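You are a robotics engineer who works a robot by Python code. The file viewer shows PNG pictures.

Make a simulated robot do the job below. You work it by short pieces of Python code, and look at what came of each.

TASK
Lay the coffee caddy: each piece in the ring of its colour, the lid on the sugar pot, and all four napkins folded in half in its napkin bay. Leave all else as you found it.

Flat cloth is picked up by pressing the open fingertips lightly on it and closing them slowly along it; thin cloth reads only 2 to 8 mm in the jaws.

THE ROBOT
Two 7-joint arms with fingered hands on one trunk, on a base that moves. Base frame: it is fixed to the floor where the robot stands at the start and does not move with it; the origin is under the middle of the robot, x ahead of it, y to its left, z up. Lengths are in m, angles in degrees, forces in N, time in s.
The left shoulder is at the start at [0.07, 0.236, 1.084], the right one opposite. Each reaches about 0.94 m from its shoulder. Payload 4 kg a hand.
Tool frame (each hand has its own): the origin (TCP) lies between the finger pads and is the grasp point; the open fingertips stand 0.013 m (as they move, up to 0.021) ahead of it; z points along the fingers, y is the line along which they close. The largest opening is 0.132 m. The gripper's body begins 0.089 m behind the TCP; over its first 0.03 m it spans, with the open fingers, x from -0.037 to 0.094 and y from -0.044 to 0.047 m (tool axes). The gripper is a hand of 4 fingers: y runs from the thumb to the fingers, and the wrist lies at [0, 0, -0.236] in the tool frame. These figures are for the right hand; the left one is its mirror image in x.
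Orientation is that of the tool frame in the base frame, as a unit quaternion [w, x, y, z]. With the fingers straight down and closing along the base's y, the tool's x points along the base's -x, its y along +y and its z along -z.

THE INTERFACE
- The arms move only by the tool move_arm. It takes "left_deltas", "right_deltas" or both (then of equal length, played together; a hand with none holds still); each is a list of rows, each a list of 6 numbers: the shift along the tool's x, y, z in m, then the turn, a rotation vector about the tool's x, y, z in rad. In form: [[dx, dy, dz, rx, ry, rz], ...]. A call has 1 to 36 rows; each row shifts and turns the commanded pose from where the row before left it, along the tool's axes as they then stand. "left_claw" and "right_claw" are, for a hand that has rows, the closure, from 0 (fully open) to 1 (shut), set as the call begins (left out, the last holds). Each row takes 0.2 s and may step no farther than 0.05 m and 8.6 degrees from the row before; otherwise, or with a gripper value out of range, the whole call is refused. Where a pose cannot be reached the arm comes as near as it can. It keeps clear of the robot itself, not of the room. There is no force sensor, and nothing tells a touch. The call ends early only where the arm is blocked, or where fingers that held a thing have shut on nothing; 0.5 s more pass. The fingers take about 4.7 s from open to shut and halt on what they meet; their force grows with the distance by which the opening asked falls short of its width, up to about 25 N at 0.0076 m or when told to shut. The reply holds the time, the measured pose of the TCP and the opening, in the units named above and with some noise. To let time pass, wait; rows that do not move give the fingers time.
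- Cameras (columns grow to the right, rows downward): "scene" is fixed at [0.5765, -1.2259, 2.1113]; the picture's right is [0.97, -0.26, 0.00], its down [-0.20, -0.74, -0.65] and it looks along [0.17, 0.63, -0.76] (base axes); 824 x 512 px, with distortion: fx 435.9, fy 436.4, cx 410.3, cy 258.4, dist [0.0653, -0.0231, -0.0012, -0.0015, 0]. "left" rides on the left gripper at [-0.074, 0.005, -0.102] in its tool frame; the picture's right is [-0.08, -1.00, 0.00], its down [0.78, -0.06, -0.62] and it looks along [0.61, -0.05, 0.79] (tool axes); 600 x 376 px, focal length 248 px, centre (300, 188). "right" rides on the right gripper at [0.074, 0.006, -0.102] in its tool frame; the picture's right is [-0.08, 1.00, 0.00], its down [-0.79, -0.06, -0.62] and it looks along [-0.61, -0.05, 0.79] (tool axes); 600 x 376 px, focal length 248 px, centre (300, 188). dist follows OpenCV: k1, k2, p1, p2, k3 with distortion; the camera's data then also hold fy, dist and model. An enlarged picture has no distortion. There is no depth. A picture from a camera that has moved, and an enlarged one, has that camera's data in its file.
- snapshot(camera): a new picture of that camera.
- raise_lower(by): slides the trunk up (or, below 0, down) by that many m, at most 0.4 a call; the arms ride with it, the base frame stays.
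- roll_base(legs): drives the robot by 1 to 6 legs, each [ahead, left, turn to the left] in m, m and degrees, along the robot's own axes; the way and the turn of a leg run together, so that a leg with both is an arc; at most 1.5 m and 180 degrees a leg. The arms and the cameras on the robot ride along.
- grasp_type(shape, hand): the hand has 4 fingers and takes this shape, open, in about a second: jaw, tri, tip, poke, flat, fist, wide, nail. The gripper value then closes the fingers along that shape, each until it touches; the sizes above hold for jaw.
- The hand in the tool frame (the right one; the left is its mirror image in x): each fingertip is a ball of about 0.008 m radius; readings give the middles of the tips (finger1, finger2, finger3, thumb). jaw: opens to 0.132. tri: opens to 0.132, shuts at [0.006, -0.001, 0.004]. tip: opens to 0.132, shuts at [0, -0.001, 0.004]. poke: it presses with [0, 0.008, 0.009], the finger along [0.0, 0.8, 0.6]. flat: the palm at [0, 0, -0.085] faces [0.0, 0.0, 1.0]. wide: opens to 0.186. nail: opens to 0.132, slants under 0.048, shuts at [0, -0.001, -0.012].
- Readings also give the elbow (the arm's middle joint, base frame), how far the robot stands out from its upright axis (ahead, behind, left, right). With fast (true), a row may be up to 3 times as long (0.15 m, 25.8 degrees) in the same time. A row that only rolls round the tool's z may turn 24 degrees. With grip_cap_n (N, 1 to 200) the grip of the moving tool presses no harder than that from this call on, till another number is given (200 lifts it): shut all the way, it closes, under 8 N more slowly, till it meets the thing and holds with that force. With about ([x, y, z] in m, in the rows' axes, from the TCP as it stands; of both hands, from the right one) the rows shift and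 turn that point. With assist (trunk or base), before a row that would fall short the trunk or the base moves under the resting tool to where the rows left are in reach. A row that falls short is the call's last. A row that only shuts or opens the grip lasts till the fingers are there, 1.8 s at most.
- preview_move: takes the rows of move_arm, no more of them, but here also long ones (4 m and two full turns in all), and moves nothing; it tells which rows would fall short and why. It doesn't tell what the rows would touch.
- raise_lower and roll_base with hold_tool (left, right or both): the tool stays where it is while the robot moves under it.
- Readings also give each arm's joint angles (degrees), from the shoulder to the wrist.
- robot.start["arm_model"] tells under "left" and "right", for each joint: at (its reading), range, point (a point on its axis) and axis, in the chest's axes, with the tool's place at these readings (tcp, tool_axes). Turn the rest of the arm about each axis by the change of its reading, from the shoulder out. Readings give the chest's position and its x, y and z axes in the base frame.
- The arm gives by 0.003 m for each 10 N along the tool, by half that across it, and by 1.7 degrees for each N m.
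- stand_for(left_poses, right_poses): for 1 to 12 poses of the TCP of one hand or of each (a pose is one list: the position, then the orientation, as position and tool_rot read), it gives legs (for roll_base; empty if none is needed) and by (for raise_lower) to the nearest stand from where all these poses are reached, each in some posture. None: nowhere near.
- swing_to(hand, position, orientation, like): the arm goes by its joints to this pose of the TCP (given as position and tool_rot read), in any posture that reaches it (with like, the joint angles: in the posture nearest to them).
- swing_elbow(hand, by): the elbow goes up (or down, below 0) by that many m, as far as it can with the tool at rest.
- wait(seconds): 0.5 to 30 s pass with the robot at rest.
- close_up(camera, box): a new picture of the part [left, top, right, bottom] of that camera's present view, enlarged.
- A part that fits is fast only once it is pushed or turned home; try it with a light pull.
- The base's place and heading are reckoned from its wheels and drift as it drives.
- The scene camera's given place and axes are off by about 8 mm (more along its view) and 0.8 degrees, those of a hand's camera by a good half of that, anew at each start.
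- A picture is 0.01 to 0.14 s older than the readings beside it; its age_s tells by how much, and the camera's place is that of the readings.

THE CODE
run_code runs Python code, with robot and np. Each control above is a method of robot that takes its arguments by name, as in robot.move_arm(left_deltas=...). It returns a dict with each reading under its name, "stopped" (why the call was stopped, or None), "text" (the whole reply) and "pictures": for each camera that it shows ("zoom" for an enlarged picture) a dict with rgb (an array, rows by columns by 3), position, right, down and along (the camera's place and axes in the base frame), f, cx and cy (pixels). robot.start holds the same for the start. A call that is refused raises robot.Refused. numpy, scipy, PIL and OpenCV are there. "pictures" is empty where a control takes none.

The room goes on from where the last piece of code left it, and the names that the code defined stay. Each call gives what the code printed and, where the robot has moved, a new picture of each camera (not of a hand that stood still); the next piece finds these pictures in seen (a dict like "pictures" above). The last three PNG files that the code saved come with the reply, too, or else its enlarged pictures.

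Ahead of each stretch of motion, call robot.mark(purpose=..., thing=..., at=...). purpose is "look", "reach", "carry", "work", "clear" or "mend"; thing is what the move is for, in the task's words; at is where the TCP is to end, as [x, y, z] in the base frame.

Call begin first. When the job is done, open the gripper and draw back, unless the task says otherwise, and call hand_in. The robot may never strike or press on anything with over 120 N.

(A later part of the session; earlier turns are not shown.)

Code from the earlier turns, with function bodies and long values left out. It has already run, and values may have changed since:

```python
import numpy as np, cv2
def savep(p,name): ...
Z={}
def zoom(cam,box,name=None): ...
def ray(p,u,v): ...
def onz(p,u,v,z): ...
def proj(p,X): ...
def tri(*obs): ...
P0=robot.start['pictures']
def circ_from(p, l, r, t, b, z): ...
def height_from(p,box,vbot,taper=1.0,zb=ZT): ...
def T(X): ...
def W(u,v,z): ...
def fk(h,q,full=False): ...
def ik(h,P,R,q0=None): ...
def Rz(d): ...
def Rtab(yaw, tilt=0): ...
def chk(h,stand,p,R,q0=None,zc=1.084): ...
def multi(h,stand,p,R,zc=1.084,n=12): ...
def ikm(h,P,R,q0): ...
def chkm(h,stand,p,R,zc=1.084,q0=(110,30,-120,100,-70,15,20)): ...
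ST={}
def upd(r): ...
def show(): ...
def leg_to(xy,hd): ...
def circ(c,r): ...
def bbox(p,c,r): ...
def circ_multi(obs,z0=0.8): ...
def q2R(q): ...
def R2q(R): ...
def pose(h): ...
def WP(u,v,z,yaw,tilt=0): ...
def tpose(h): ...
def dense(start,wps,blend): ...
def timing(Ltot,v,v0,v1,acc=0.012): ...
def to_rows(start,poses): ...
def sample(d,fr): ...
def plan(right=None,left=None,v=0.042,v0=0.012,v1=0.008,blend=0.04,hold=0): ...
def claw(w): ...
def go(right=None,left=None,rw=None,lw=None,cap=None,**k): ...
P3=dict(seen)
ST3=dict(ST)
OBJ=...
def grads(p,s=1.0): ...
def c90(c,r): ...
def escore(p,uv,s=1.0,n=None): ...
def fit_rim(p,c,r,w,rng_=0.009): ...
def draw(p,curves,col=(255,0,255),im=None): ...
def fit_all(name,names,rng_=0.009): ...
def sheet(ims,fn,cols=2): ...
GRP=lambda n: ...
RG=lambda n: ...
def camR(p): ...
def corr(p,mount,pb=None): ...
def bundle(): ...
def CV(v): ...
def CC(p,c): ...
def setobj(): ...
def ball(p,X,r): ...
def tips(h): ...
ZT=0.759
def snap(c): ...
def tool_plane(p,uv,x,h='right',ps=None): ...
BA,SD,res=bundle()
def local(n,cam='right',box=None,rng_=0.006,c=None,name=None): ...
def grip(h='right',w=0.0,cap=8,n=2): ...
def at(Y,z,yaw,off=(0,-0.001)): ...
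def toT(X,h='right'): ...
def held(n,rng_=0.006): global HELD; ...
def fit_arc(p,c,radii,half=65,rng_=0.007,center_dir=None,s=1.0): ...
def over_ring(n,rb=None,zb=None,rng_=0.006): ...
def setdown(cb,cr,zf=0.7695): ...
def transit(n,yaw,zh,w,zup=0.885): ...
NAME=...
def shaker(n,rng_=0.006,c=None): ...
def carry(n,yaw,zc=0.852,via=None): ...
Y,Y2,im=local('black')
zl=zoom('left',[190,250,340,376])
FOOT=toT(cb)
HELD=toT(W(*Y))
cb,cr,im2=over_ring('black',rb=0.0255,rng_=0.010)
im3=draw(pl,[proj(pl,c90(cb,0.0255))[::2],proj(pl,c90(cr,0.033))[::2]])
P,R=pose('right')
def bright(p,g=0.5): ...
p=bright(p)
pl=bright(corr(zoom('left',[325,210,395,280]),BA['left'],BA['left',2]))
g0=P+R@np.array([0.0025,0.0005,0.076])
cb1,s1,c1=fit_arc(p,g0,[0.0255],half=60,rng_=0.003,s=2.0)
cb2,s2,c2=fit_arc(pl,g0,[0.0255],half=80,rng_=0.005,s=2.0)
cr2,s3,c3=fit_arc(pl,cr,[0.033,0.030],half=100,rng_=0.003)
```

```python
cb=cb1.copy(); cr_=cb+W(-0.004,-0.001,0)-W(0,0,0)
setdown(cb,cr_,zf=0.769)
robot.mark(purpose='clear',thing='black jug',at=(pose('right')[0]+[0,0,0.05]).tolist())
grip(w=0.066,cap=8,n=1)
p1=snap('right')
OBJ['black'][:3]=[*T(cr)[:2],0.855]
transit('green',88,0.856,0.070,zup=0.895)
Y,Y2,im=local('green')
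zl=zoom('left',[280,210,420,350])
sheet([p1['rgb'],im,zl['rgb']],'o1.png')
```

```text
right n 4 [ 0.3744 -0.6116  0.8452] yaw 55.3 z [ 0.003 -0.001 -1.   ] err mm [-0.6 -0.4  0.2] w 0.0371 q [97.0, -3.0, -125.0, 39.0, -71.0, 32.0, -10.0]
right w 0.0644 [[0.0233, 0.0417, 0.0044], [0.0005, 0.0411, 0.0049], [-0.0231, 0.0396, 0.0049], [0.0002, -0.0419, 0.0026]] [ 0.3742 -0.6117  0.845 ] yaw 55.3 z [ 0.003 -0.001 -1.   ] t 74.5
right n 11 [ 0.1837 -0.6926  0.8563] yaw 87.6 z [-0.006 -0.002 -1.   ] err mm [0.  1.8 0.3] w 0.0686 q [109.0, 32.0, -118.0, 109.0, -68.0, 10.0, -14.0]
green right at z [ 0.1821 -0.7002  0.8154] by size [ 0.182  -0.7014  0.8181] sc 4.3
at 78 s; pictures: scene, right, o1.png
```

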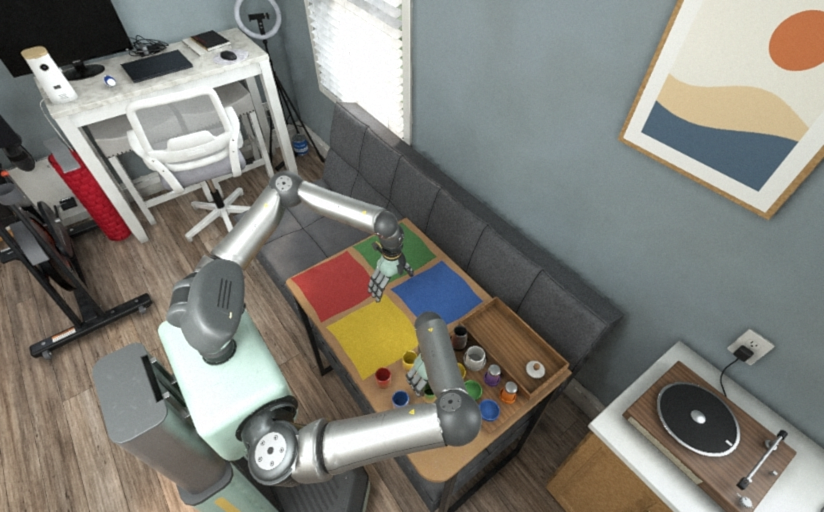

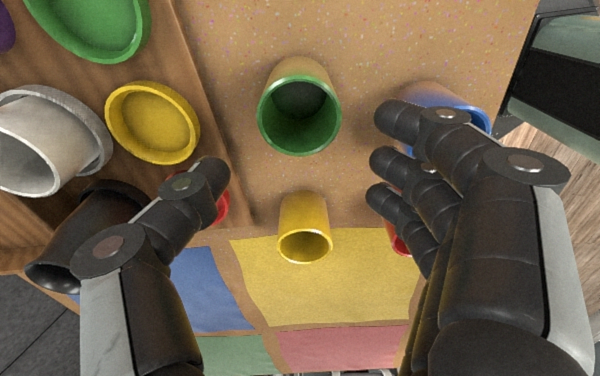

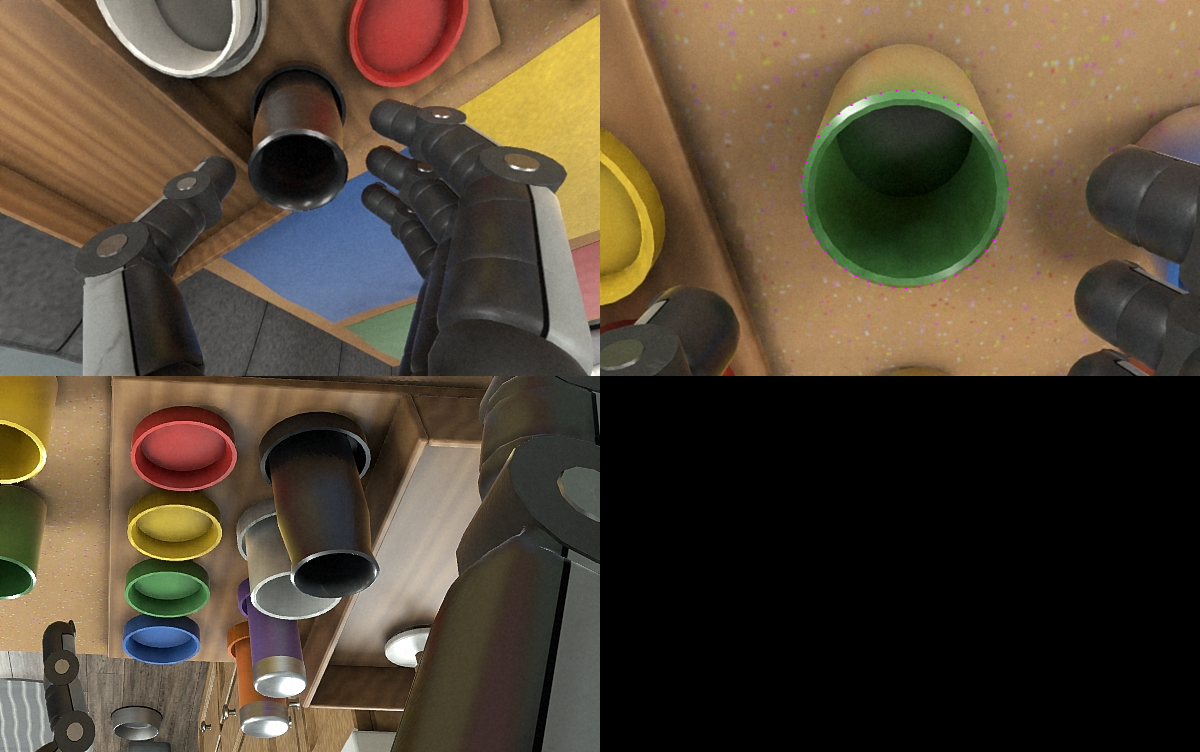

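```python
OBJ['green'][:2]=Y[:2]
def handpts(w):
    out=[]
    ft=w/2+0.007; tb=-(w/2+0.009)
    ch=[[(x,ft,0.005,0.0085),(x,0.0544+(ft-0.046)*0.55,-0.023,0.0105),(x,0.056,-0.054,0.012)] for x in(-0.023,0,0.023)]
    ch.append([(0,tb,0.004,0.010),(0,-0.0503+(tb+0.049)*0.7,-0.023,0.0115),(0,-0.060,-0.054,0.013)])
    for c in ch:
        c=np.array(c)
        for i in(0,1):
            for a in np.linspace(0,1,6): out.append(c[i]*(1-a)+c[i+1]*a)
    return np.array(out)
def clearance(xy,z,yaw,w,obs,off=(0.0055,0.0005)):
    H=handpts(w); R=Rtab(yaw); X=np.array([xy[0],xy[1],z])+(H[:,:3]-[off[0],off[1],0])@R.T; best=(1,None)
    for n,(u,v,top,r) in obs.items():
        dr=np.hypot(X[:,0]-u,X[:,1]-v)-r; dz=X[:,2]-top
        d=(np.where(dz>0,np.hypot(np.maximum(dr,0),dz),dr)-H[:,3]).min()
        if d<best[0]: best=(round(float(d),4),n)
    return best
placed={'white':(0.375,-0.695,0.82,0.029),'purple':(0.376,-0.777,0.843,0.018),'orange':(0.378,-0.846,0.843,0.018),'black':(0.374,-0.613,0.856,0.024)}
table={n:(OBJ[n][0],OBJ[n][1],0.815,0.0255) for n in('green','blue','yellow','red')}
for order in (['green','blue','yellow','red'],['green','yellow','blue','red']):
  pl_=dict(placed); tb=dict(table)
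  for n in order:
    tb.pop(n); o=OBJ['r_'+n]
    print(n,'pick',[(y,clearance(OBJ[n],0.809,y,0.068,tb)[0]) for y in range(0,181,15)])
    print(n,'place',[(y,clearance(o,0.82,y,0.064,pl_)[0]) for y in range(0,181,15)])
    pl_[n]=(o[0]-0.001,o[1],0.826,0.0255)
```

```text
green pick [(0, 0.0374), (15, 0.0289), (30, 0.0185), (45, 0.0122), (60, 0.0122), (75, 0.0141), (90, 0.0103), (105, 0.0069), (120, 0.0113), (135, 0.0216), (150, 0.0339), (165, 0.0401), (180, 0.0417)]
green place [(0, 0.0205), (15, 0.0283), (30, 0.0291), (45, 0.0172), (60, 0.007), (75, 0.0018), (90, 0.0038), (105, 0.0122), (120, 0.0238), (135, 0.026), (150, 0.0308), (165, 0.039), (180, 0.0389)]
blue pick [(0, 0.0141), (15, 0.0111), (30, 0.0066), (45, 0.01), (60, 0.0197), (75, 0.0319), (90, 0.0445), (105, 0.0529), (120, 0.0411), (135, 0.0299), (150, 0.0206), (165, 0.0151), (180, 0.0149)]
blue place [(0, 0.0006), (15, -0.0003), (30, -0.0073), (45, -0.006), (60, 0.0033), (75, 0.0034), (90, 0.002), (105, 0.0078), (120, 0.0183), (135, 0.0168), (150, 0.007), (165, 0.0004), (180, -0.0005)]
yellow pick [(0, 0.0595), (15, 0.048), (30, 0.0359), (45, 0.0256), (60, 0.019), (75, 0.0185), (90, 0.0208), (105, 0.0168), (120, 0.0138), (135, 0.0177), (150, 0.0276), (165, 0.0398), (180, 0.0524)]
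yellow place [(0, -0.0006), (15, 0.0052), (30, 0.0147), (45, 0.0107), (60, 0.0018), (75, -0.0032), (90, -0.0023), (105, 0.004), (120, 0.0136), (135, 0.0047), (150, -0.0022), (165, -0.0025), (180, -0.0002)]
red pick [(0, 1), (15, 1), (30, 1), (45, 1), (60, 1), (75, 1), (90, 1), (105, 1), (120, 1), (135, 1), (150, 1), (165, 1), (180, 1)]
red place [(0, -0.0016), (15, 0.0043), (30, 0.0138), (45, 0.0152), (60, 0.0022), (75, -0.0071), (90, -0.0089), (105, -0.0024), (120, 0.0096), (135, 0.0039), (150, -0.0032), (165, -0.0034), (180, -0.0009)]
green pick [(0, 0.0374), (15, 0.0289), (30, 0.0185), (45, 0.0122), (60, 0.0122), (75, 0.0141), (90, 0.0103), (105, 0.0069), (120, 0.0113), (135, 0.0216), (150, 0.0339), (165, 0.0401), (180, 0.0417)]
green place [(0, 0.0205), (15, 0.0283), (30, 0.0291), (45, 0.0172), (60, 0.007), (75, 0.0018), (90, 0.0038), (105, 0.0122), (120, 0.0238), (135, 0.026), (150, 0.0308), (165, 0.039), (180, 0.0389)]
yellow pick [(0, 0.0595), (15, 0.048), (30, 0.0359), (45, 0.0256), (60, 0.019), (75, 0.0185), (90, 0.0208), (105, 0.0168), (120, 0.0138), (135, 0.0177), (150, 0.0276), (165, 0.0398), (180, 0.052)]
yellow place [(0, -0.0006), (15, 0.0052), (30, 0.0147), (45, 0.0107), (60, 0.0018), (75, -0.0032), (90, -0.0023), (105, 0.004), (120, 0.0136), (135, 0.0047), (150, -0.0022), (165, -0.0025), (180, -0.0002)]
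blue pick [(0, 0.0141), (15, 0.0111), (30, 0.0066), (45, 0.01), (60, 0.0197), (75, 0.0319), (90, 0.0445), (105, 0.0529), (120, 0.0411), (135, 0.0299), (150, 0.0206), (165, 0.0151), (180, 0.0149)]
blue place [(0, 0.0006), (15, -0.0003), (30, -0.0073), (45, -0.006), (60, 0.0033), (75, 0.0034), (90, 0.002), (105, 0.0078), (120, 0.0183), (135, 0.0168), (150, 0.007), (165, 0.0004), (180, -0.0005)]
red pick [(0, 1), (15, 1), (30, 1), (45, 1), (60, 1), (75, 1), (90, 1), (105, 1), (120, 1), (135, 1), (150, 1), (165, 1), (180, 1)]
red place [(0, -0.0016), (15, 0.0043), (30, 0.0138), (45, 0.0152), (60, 0.0022), (75, -0.0071), (90, -0.0089), (105, -0.0024), (120, 0.0096), (135, 0.0039), (150, -0.0032), (165, -0.0034), (180, -0.0009)]
at 78 s; pictures: none, as the robot has not moved
```

```python
def pickcup(n,Y,yaw,wpre=0.064):
    global FOOT,HELD
    OBJ[n][:2]=Y[:2]
    go(right=[at(Y,0.810,yaw,(0.005,0.0005))],rw=wpre,v=0.014,cap=8)
    grip(w=0.040,cap=5,n=1)
    Y,Y2,im=local(n); HELD=toT(W(*Y)); FOOT=HELD+[-0.001,-0.0005,0.0564]; print('held',HELD)
    ok=abs(HELD[0]-0.0055)<0.004 and ST['right_width']>0.042
    return ok,im
ok,im=pickcup('green',Y,82)
if ok:
    carry('green',124,0.815)
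    cb,cr,im2=over_ring('green',rng_=0.005)
    sheet([im,im2],'o1.png')
```

```text
right n 4 [ 0.1828 -0.6959  0.8106] yaw 82.1 z [ 0.002  0.004 -1.   ] err mm [-0.6 -0.6  0.6] w 0.064 q [103.0, 32.0, -119.0, 107.0, -66.0, 4.0, -10.0]
right w 0.0433 [[0.0231, 0.0301, 0.0052], [0.0, 0.0318, 0.0059], [-0.0229, 0.0275, 0.0048], [-0.0001, -0.0299, 0.003]] [ 0.1834 -0.6954  0.8105] yaw 82.1 z [ 0.002  0.004 -1.   ] t 80.6
green right at z [ 0.1806 -0.6993  0.8154] by size [ 0.1802 -0.7013  0.8185] sc 4.4
held [ 0.0042  0.0023 -0.0049]
right n 13 [ 0.2975 -0.7666  0.842 ] yaw 123.9 z [ 0.003 -0.005 -1.   ] err mm [-0.1 -0.3 -0.5] w 0.0421 q [107.0, 29.0, -126.0, 81.0, -65.0, 18.0, -72.0]
green foot [ 0.2986 -0.7705  0.791 ] 5.9 in tool [0.0035 0.0012 0.0511] ring [ 0.2966 -0.7714  0.7816] 3.8 map [ 0.2979 -0.77  ] ring-foot mm [-2.  -0.9 -9.4]
at 84 s; pictures: scene, right, o1.png
```

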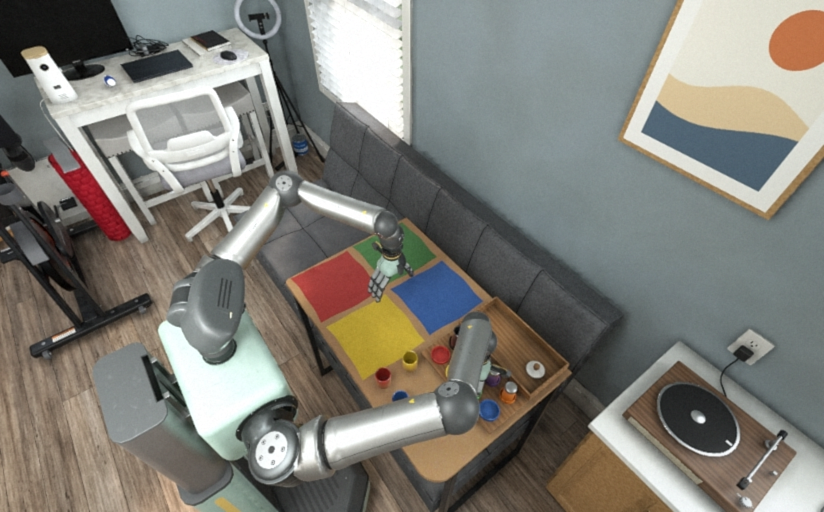

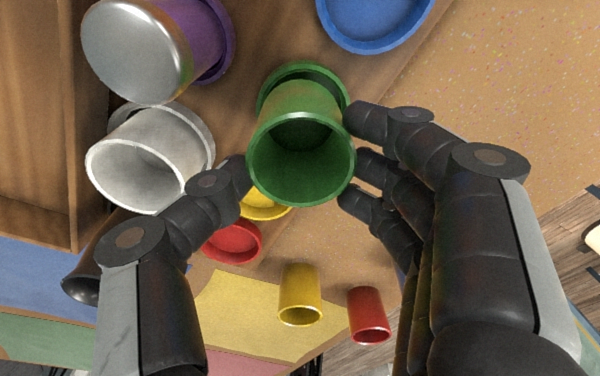

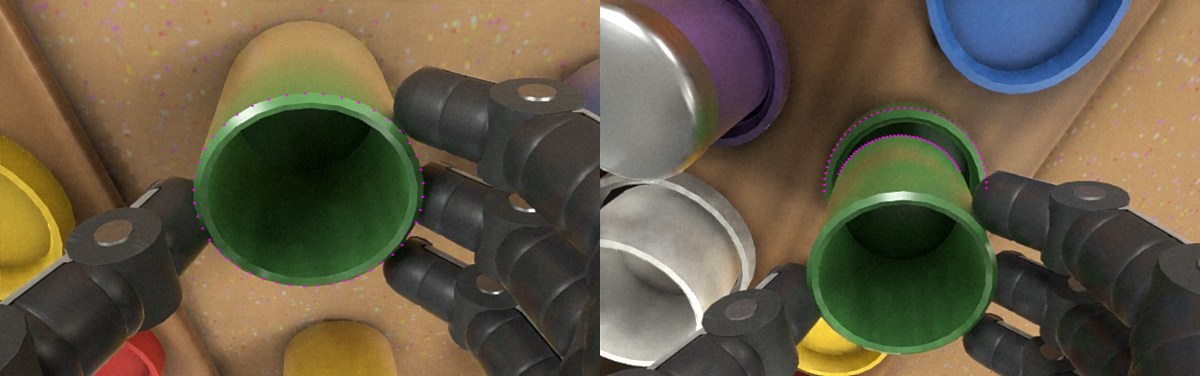

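```python
def release(n,cr,w=0.063):
    robot.mark(purpose='clear',thing=NAME[n],at=(pose('right')[0]+[0,0,0.05]).tolist())
    grip(w=w,cap=8,n=1); OBJ[n][:3]=[*T(cr)[:2],0.826]
    return snap('right')['rgb']
setdown(cb,cr)
p1=release('green',cr)
transit('blue',105,0.85,None,zup=0.868)
Y,Y2,im0=local('blue')
ims=[p1,im0]
if np.linalg.norm(Y[:2]-OBJ['blue'][:2])<0.005:
    ok,im=pickcup('blue',Y,105,None); ims.append(im)
    if ok:
        carry('blue',126,0.812,via=[at((0.245,-0.825),0.812+FOOT[2],122,FOOT[:2])])
        cb,cr,im2=over_ring('blue',rng_=0.005); ims.append(im2)
sheet(ims,'o1.png')
```

```text
right n 4 [ 0.2958 -0.7677  0.821 ] yaw 123.9 z [ 0.003 -0.005 -1.   ] err mm [ 0.3 -0.2  0.5] w 0.0421 q [105.0, 29.0, -126.0, 81.0, -63.0, 17.0, -72.0]
right w 0.062 [[0.023, 0.0395, 0.0058], [0.0003, 0.0405, 0.0057], [-0.0232, 0.039, 0.0047], [-0.0003, -0.0413, 0.004]] [ 0.2957 -0.7679  0.8213] yaw 123.9 z [ 0.003 -0.005 -1.   ] t 86.1
right n 11 [ 0.0875 -0.666   0.85  ] yaw 105.2 z [-0.001  0.004 -1.   ] err mm [-1.5 -0.1  0. ] w 0.0624 q [107.0, 34.0, -114.0, 127.0, -70.0, 2.0, -15.0]
blue right at z [ 0.0887 -0.6727  0.8154] by size [ 0.089  -0.6741  0.8185] sc 4.5
right n 4 [ 0.0889 -0.668   0.8101] yaw 104.8 z [-0.003  0.003 -1.   ] err mm [ 1.  -0.3  0.1] w 0.0624 q [103.0, 33.0, -118.0, 125.0, -67.0, -3.0, -16.0]
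right w 0.0425 [[0.0221, 0.0276, 0.0045], [0.0005, 0.0322, 0.0059], [-0.0226, 0.0263, 0.0054], [0.0003, -0.0306, 0.0029]] [ 0.0889 -0.6676  0.8103] yaw 104.8 z [-0.003  0.003 -1.   ] t 91.3
blue right at z [ 0.0892 -0.672   0.8154] by size [ 0.0896 -0.6742  0.8187] sc 4.4
held [ 0.0043  0.0009 -0.0051]
right n 14 [ 0.2986 -0.8459  0.8438] yaw 126.1 z [-0.   -0.01 -1.  ] err mm [ 0.6 -0.3  1.5] w 0.0421 q [108.0, 36.0, -128.0, 78.0, -66.0, 19.0, -84.0]
blue foot [ 0.3    -0.8492  0.793 ] 6.4 in tool [0.0031 0.0004 0.0509] ring [ 0.2978 -0.8491  0.7816] 3.9 map [ 0.2996 -0.8485] ring-foot mm [ -2.3   0.1 -11.4]
at 94 s; pictures: scene, right, o1.png
```

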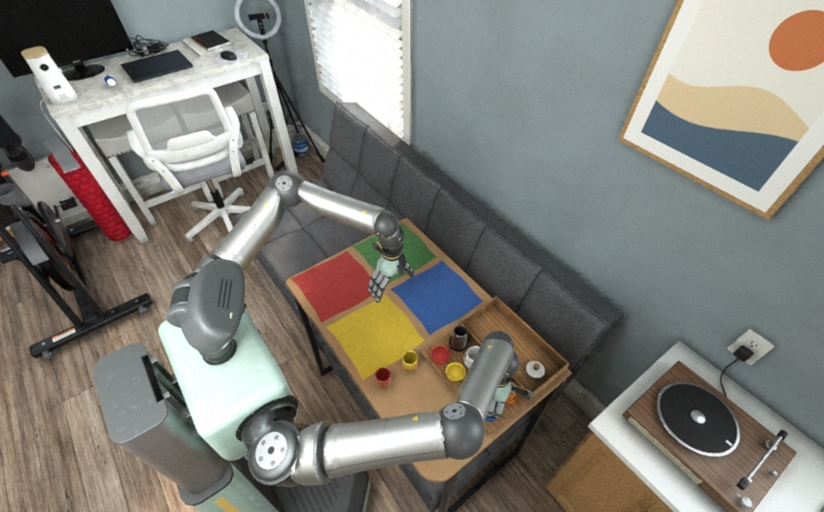

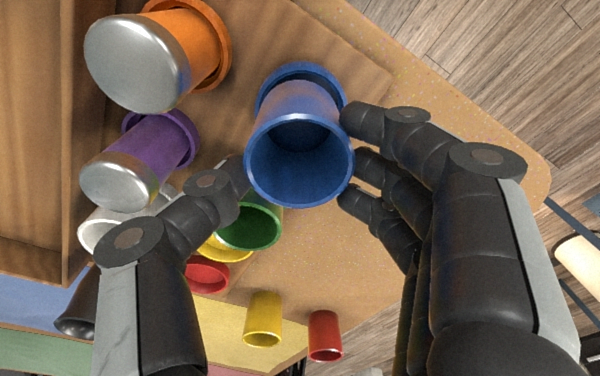

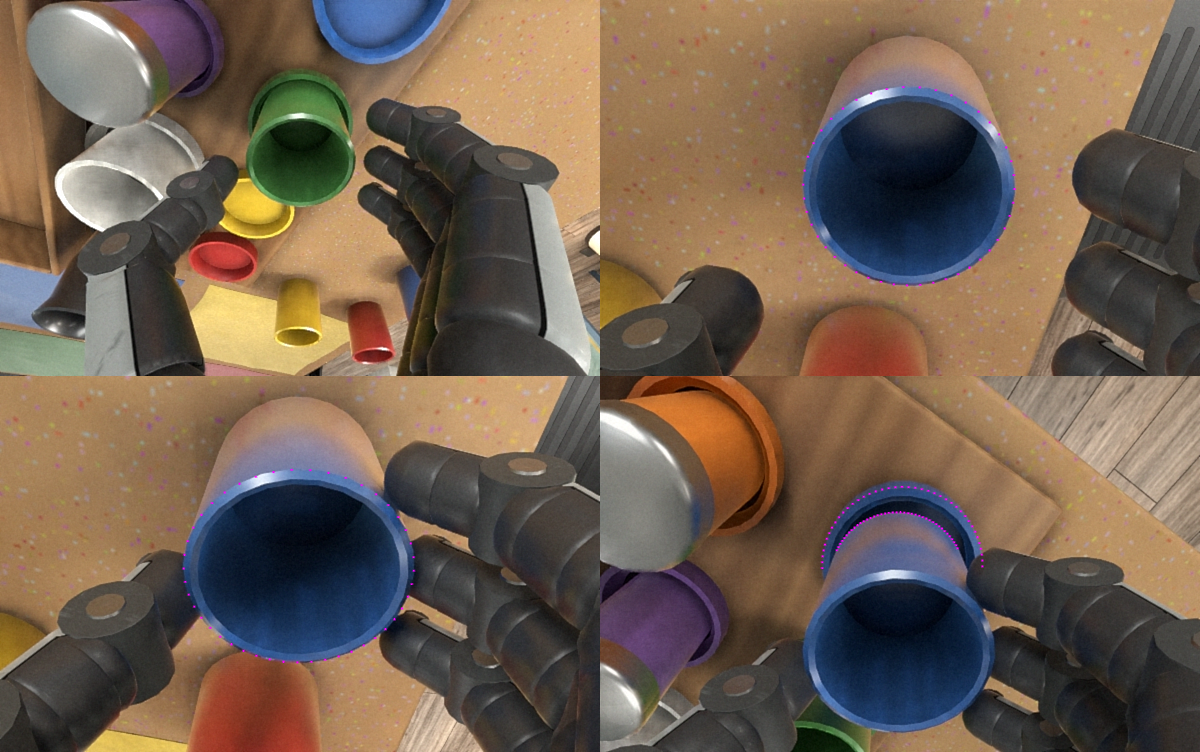

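```python
setdown(cb,cr)
p1=release('blue',cr)
transit('yellow',36,0.85,None,zup=0.873)
Y,Y2,im0=local('yellow')
ims=[p1,im0]
if np.linalg.norm(Y[:2]-OBJ['yellow'][:2])<0.005:
    ok,im=pickcup('yellow',Y,36,None); ims.append(im)
    if ok:
        carry('yellow',33,0.812)
        cb,cr,im2=over_ring('yellow',rng_=0.005); ims.append(im2)
sheet(ims,'o1.png')
```

```text
right n 4 [ 0.2958 -0.8452  0.8198] yaw 126.1 z [-0.   -0.01 -1.  ] err mm [-0.5  0.6 -0.5] w 0.0421 q [104.0, 36.0, -126.0, 78.0, -65.0, 16.0, -85.0]
right w 0.0616 [[0.0225, 0.0393, 0.0054], [-0.0003, 0.0395, 0.0062], [-0.0237, 0.0389, 0.0048], [0.0, -0.041, 0.0046]] [ 0.2962 -0.8451  0.8197] yaw 126.1 z [ 0.003 -0.01  -1.   ] t 96.9
right n 17 [ 0.1984 -0.5749  0.8517] yaw 36.0 z [ 0.004  0.003 -1.   ] err mm [-0.4  0.6  1.7] w 0.062 q [104.0, 15.0, -113.0, 98.0, -69.0, 11.0, 45.0]
yellow right at z [ 0.1933 -0.5798  0.8154] by size [ 0.1923 -0.5804  0.818 ] sc 4.9
right n 4 [ 0.1976 -0.5775  0.8093] yaw 36.0 z [-0.002 -0.    -1.   ] err mm [-0.1 -0.2 -0.7] w 0.062 q [100.0, 15.0, -115.0, 96.0, -67.0, 7.0, 44.0]
right w 0.0441 [[0.0232, 0.0287, 0.0048], [0.0002, 0.0326, 0.0048], [-0.0224, 0.0282, 0.004], [0.0, -0.0299, 0.0019]] [ 0.1977 -0.5773  0.8097] yaw 36.0 z [-0.002 -0.    -1.   ] t 103.4
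yellow right at z [ 0.1928 -0.5786  0.8154] by size [ 0.1914 -0.5795  0.8179] sc 4.8
held [ 0.0048  0.0019 -0.0057]
right n 11 [ 0.3015 -0.6915  0.8407] yaw 33.0 z [-0.002 -0.004 -1.   ] err mm [ 0.7 -0.3 -1. ] w 0.0433 q [103.0, 21.0, -120.0, 77.0, -68.0, 17.0, 23.0]
yellow foot [ 0.2923 -0.6952  0.7904] 5.1 in tool [0.0096 0.0021 0.0503] ring [ 0.296  -0.693   0.7816] 5.1 map [ 0.2969 -0.692 ] ring-foot mm [ 3.7  2.1 -8.9]
at 106 s; pictures: scene, right, o1.png
```

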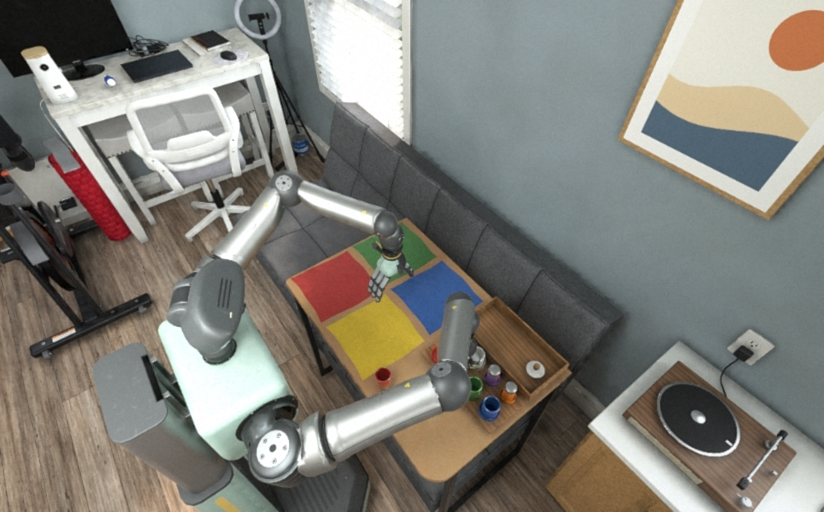

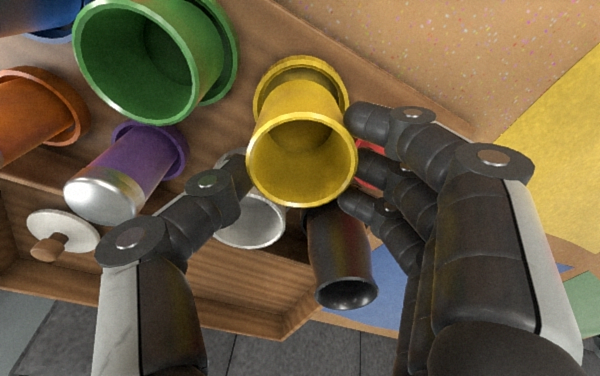

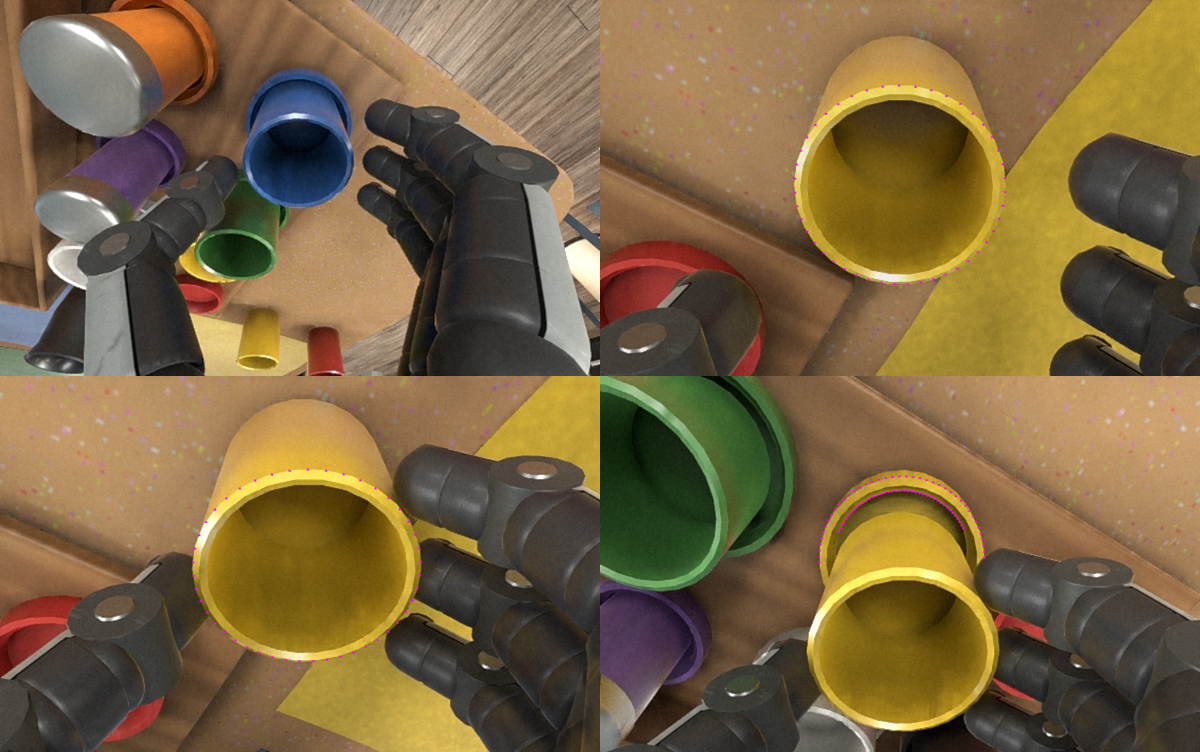

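```python
HELD=np.array([0.0032,0.0012,-0.0057])
cb,cr,im2=over_ring('yellow',rng_=0.003)
sheet([im2],'o1.png')
```

```text
yellow foot [ 0.2984 -0.6923  0.7904] 4.3 in tool [0.0029 0.0011 0.0503] ring [ 0.296  -0.693   0.7816] 4.9 map [ 0.2969 -0.692 ] ring-foot mm [-2.4 -0.7 -8.8]
at 106 s; pictures: o1.png
```

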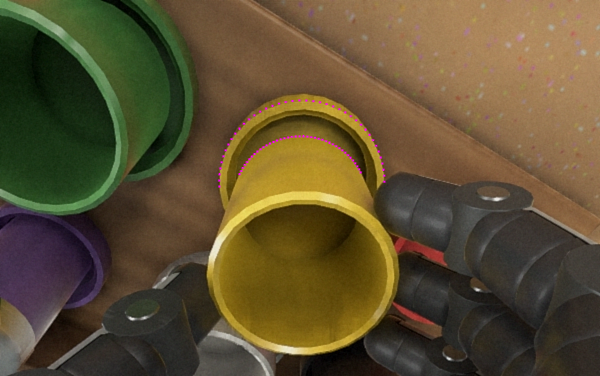

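```python
setdown(cb,cr)
p1=release('yellow',cr)
transit('red',38,0.85,None,zup=0.868)
Y,Y2,im0=local('red')
ims=[p1,im0]
if np.linalg.norm(Y[:2]-OBJ['red'][:2])<0.005:
    ok,im=pickcup('red',Y,38,None); ims.append(im)
    if ok:
        OBJ['r_red'][0]-=0.001; FOOT[0]=0.0032
        carry('red',38,0.810)
        HELD=np.array([0.0032,0.001,HELD[2]])
        cb,cr,im2=over_ring('red',rng_=0.003); ims.append(im2)
sheet(ims,'o1.png')
```

```text
right n 4 [ 0.2983 -0.692   0.8199] yaw 33.0 z [-0.002 -0.004 -1.   ] err mm [-0.8  0.2  0.1] w 0.0433 q [102.0, 20.0, -122.0, 78.0, -65.0, 16.0, 24.0]
right w 0.062 [[0.0228, 0.039, 0.0052], [0.0001, 0.0413, 0.0047], [-0.0228, 0.0393, 0.0048], [-0.0007, -0.0402, 0.0024]] [ 0.2982 -0.6921  0.8204] yaw 33.0 z [ 0.    -0.002 -1.   ] t 108.4
right n 11 [ 0.0956 -0.5726  0.8501] yaw 38.2 z [ 0.001  0.004 -1.   ] err mm [ 0.1 -0.1  0.1] w 0.0624 q [104.0, 18.0, -110.0, 118.0, -70.0, 5.0, 60.0]
red right at z [ 0.0906 -0.5779  0.8154] by size [ 0.0897 -0.5786  0.8179] sc 4.4
right n 4 [ 0.0949 -0.5759  0.8101] yaw 37.7 z [-0.004  0.001 -1.   ] err mm [ 0.1 -0.7  0.1] w 0.0624 q [100.0, 18.0, -113.0, 116.0, -68.0, -0.0, 59.0]
right w 0.0429 [[0.0235, 0.0279, 0.0051], [0.001, 0.0314, 0.0057], [-0.0222, 0.0255, 0.0052], [0.0, -0.0309, 0.0023]] [ 0.095  -0.5759  0.8105] yaw 37.7 z [-0.002  0.002 -1.   ] t 114.1
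red right at z [ 0.0911 -0.5775  0.8154] by size [ 0.0893 -0.5787  0.8187] sc 4.5
held [ 0.0041  0.0012 -0.0049]
right n 12 [ 0.2984 -0.613   0.8422] yaw 38.2 z [ 0.    -0.002 -1.   ] err mm [ 0.7  0.5 -0.3] w 0.0425 q [103.0, 11.0, -119.0, 74.0, -68.0, 19.0, 25.0]
red foot [ 0.2961 -0.6149  0.7911] 3.8 in tool [0.0029 0.     0.0511] ring [ 0.2944 -0.6151  0.7816] 4.0 map [ 0.2948 -0.615 ] ring-foot mm [-1.7 -0.2 -9.5]
at 117 s; pictures: scene, right, o1.png
```

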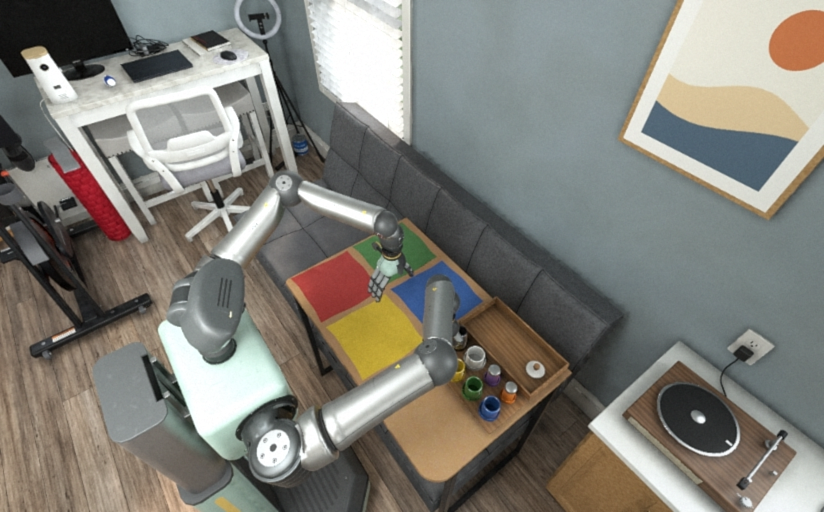

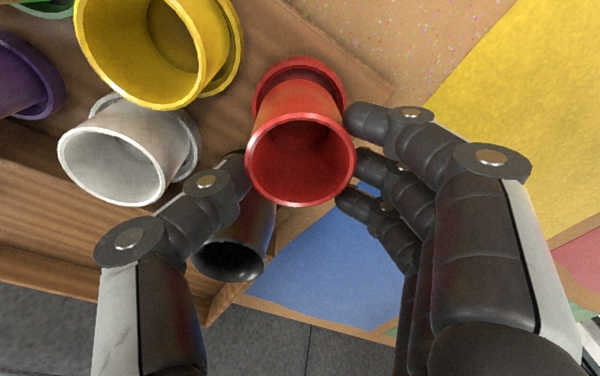

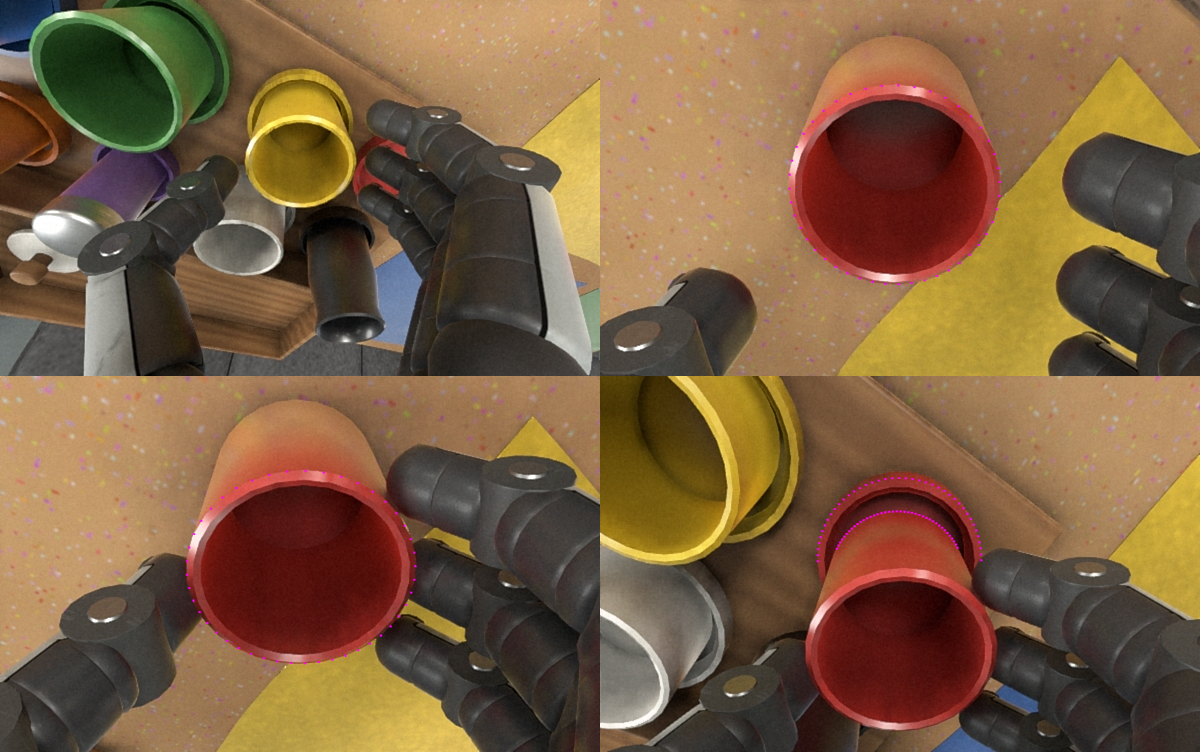

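```python
setdown(cb,cr)
p1=release('red',cr,0.062)
L7,L8=CC(Z['r7_lid'],'right'),CC(Z['r8_lid'],'right')
print('lid disc',*circ_multi([(L7,(156,442,80,311)),(L8,(133,404,102,309)),(CV('s_c'),(672,765,174,256)),(CV('r1_b'),(178,251,258,301))],0.78))
ims=[]
for p in (L7,L8):
    cs=[proj(p,c90(W(0.515,-0.838,z),r))[::2] for z,r in((0.778,0.0305),(0.778,0.007),(0.79,0.0105),(0.801,0.0105))]
    ims.append(draw(p,cs))
zl=corr(zoom('left',[360,280,420,330]),BA['left'],BA['left',2])
ims+=[p1,draw(zl,[proj(zl,c90(W(0.515,-0.838,z),r))[::2] for z,r in((0.778,0.0305),(0.769,0.024))])]
sheet(ims,'o1.png')
```

```text
right n 4 [ 0.2957 -0.6126  0.8204] yaw 38.2 z [ 0.    -0.002 -1.   ] err mm [-1.   0.6 -0.2] w 0.0425 q [100.0, 11.0, -119.0, 74.0, -66.0, 17.0, 25.0]
right w 0.0608 [[0.0236, 0.0391, 0.0049], [0.0, 0.0389, 0.0054], [-0.023, 0.038, 0.0048], [0.0003, -0.04, 0.0023]] [ 0.2956 -0.6128  0.8209] yaw 38.2 z [ 0.003 -0.004 -1.   ] t 119.4
lid disc [ 0.5138 -0.837   0.7789  0.0304] [-0.6 -0.9 -1.  -0.9 -0.7 -0.8 -0.5 -0.6 -0.9 -1.5 -0.4  0.9  1.4  2.1  1.3 -1.8]
at 119 s; pictures: scene, right, o1.png
```

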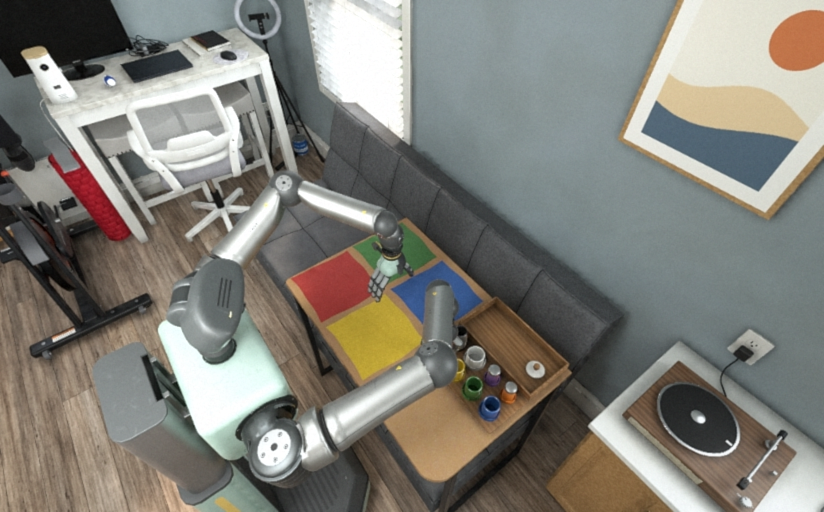

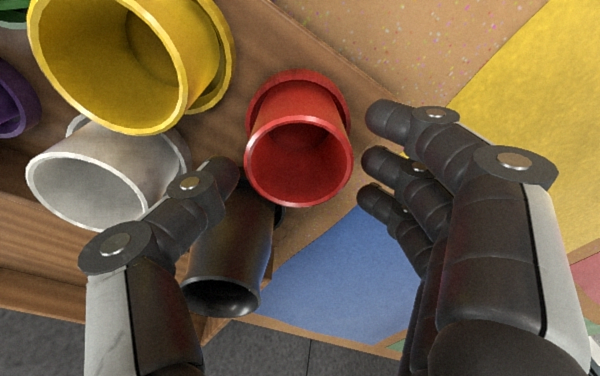

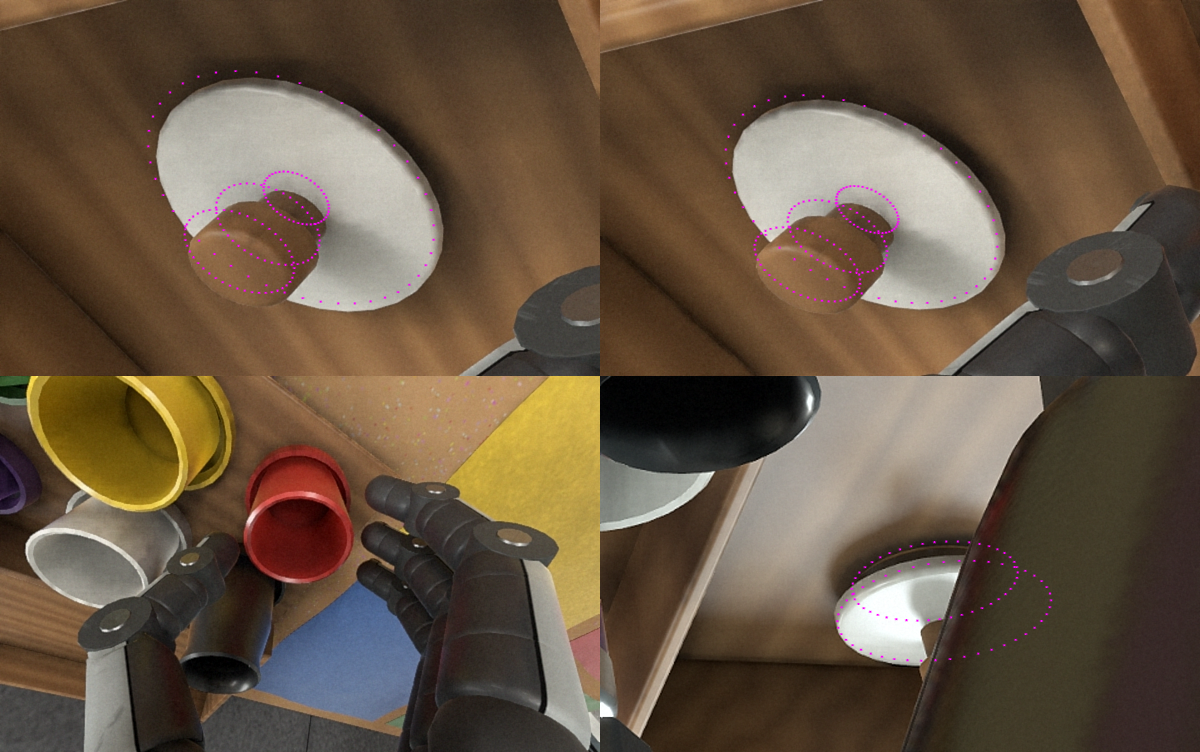

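```python
rs=corr(Z['r_sofa'],BA['right'],BA['right',0]); sb=CC(Z['s_base'],'scene')
def plane_line(pa,a1,a2,pb,bs):
    o,d1=ray(pa,*a1); _,d2=ray(pa,*a2); n=np.cross(d1,d2); out=[]
    for b in bs:
        o2,d=ray(pb,*b); out.append(T(o2+d*((o-o2)@n)/(d@n)))
    return np.array(out)
def up(p,box,k=3):
    im=np.asarray(p['rgb'])[box[1]:box[3],box[0]:box[2]]; return cv2.resize((255*(im/255.)**0.6).astype(np.uint8),None,fx=k,fy=k,interpolation=cv2.INTER_CUBIC)
sheet([up(rs,(20,0,420,250),2),up(sb,(480,200,800,511),2)],'o1.png')
p3=corr(P3['right'],BA['right'],BA['right',3]); 
sheet([Z['r3_a']['rgb'],up(Z['r4'],(360,0,600,150),2),up(Z['l1_a'],(0,250,300,376),2)],'o2.png')
```

```text
at 119 s; pictures: o1.png, o2.png
```

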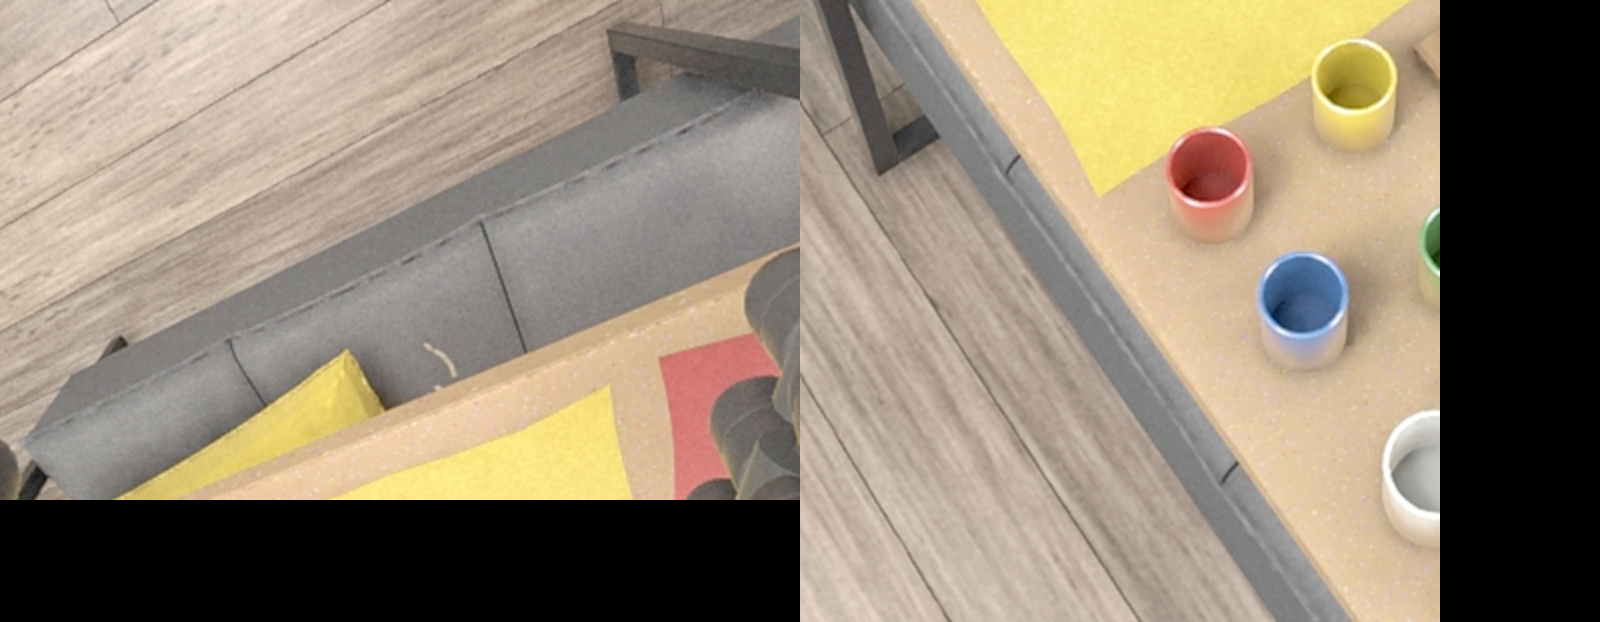

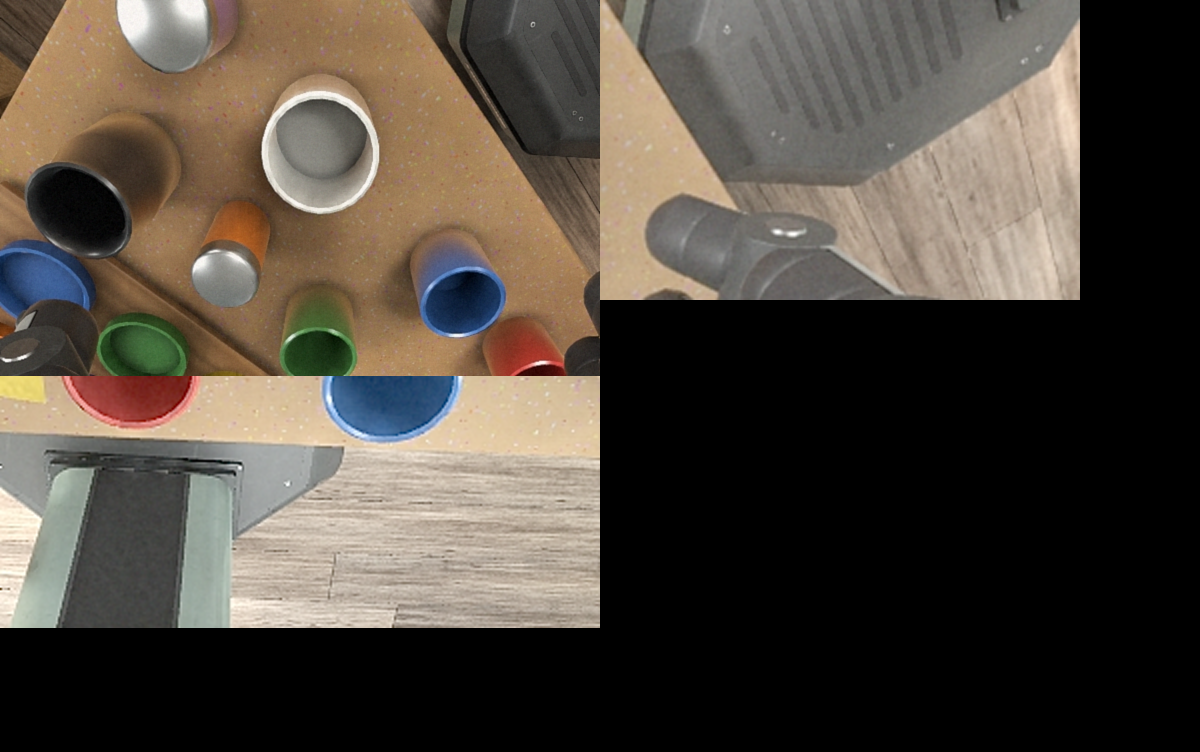

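```python
R_=lambda x,y:(20+x/2,y/2); S_=lambda x,y:(480+(x-800)/2,200+y/2)
print('lower edge',plane_line(rs,R_(70,374),R_(680,75),sb,[S_(940,135),S_(1275,620)]))
for a,b in [((482,222),(1008,176)),((230,340),(1222,485))]:
    X,e=tri((rs,*R_(*a)),(sb,*S_(*b))); print('seam',T(X),e)
print('left leg',T(tri((rs,*R_(609,32)),(sb,*S_(879,174)))[0]),T(onz(sb,*S_(879,174),0)),'right leg',T(onz(rs,*R_(122,337),0)),T(onz(CC(P0['scene'],'scene'),441,510,0.45)))
l0=corr(Z['l_base'],BA['left']); r3=CV('r3_a'); s0=sb
def toRob(X,st): x,y,h=st['robot x, y, heading']; return Rz(-h)@(X-np.array([x,y,0]))
for z in (0.15,0.18,0.21):
    print(z,'r3 front-left',toRob(onz(r3,526,152,z),ST3),'front-right',toRob(onz(r3,463,36,z),ST3),'L0',onz(l0,365,138,z),onz(l0,508,205,z),'S',onz(sb,419,252,z),onz(sb,332,363,z))
print('bottom',toRob(onz(r3,449,36,0.03),ST3),[onz(sb,*uv,0.03) for uv in [(218,421),(352,390),(431,288)]])
zc=ST['chest position'][2]
for stand in [(-0.275,-0.58,35),(-0.275,-0.62,30),(-0.275,-0.66,28)]:
    out=[]
    for p_,yaw in [((0.514,-0.837,0.80),60),((0.514,-0.837,0.885),60),((0.375,-0.695,0.85),70),((0.296,-0.613,0.89),38)]:
        q,e,mg=chkm('right',stand,p_,Rtab(yaw),zc); out.append((round(mg),round(e,4),q[[3,6]].round().tolist()))
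    print(stand,out)
```

```text
lower edge [[ 0.0538 -0.168   0.2324]
 [ 0.0679 -0.6494  0.1921]]
seam [ 0.0643 -0.2936  0.3581] [0.0019, 0.0019]
seam [ 0.0656 -0.5939  0.3636] [0.0006, 0.0006]
left leg [ 0.0224 -0.0466 -0.0043] [ 0.0189 -0.05    0.    ] right leg [ 0.1031 -0.8957  0.    ] [ 0.067  -0.9306  0.45  ]
0.15 r3 front-left [0.261  0.1148 0.15  ] front-right [ 0.2515 -0.117   0.15  ] L0 [0.2691 0.106  0.15  ] [ 0.1203 -0.2649  0.15  ] S [ 0.2571 -0.0979  0.15  ] [ 0.0973 -0.2665  0.15  ]
0.18 r3 front-left [0.2644 0.1006 0.18  ] front-right [ 0.2552 -0.1235  0.18  ] L0 [0.2784 0.1    0.18  ] [ 0.1345 -0.2588  0.18  ] S [ 0.262  -0.1152  0.18  ] [ 0.1047 -0.2812  0.18  ]
0.21 r3 front-left [0.2678 0.0863 0.21  ] front-right [ 0.2589 -0.13    0.21  ] L0 [0.2877 0.0939 0.21  ] [ 0.1487 -0.2527  0.21  ] S [ 0.267  -0.1325  0.21  ] [ 0.112  -0.2958  0.21  ]
bottom [ 0.2557 -0.108   0.03  ] [array([-0.1275, -0.2608,  0.03  ]), array([ 0.0998, -0.2673,  0.03  ]), array([ 0.2526, -0.1095,  0.03  ])]
(-0.275, -0.58, 35) [(16, np.float64(0.0), [50.0, -34.0]), (8, np.float64(0.0), [52.0, -35.0]), (11, np.float64(0.0), [100.0, -7.0]), (11, np.float64(0.0), [116.0, 48.0])]
(-0.275, -0.62, 30) [(16, np.float64(0.0), [45.0, -30.0]), (10, np.float64(0.0), [50.0, -30.0]), (15, np.float64(0.0), [95.0, -1.0]), (17, np.float64(0.0), [110.0, 52.0])]
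(-0.275, -0.66, 28) [(17, np.float64(0.0), [44.0, -25.0]), (11, np.float64(0.0), [49.0, -25.0]), (17, np.float64(0.0), [91.0, 2.0]), (19, np.float64(0.0), [104.0, 54.0])]
at 119 s; pictures: none, as the robot has not moved
```

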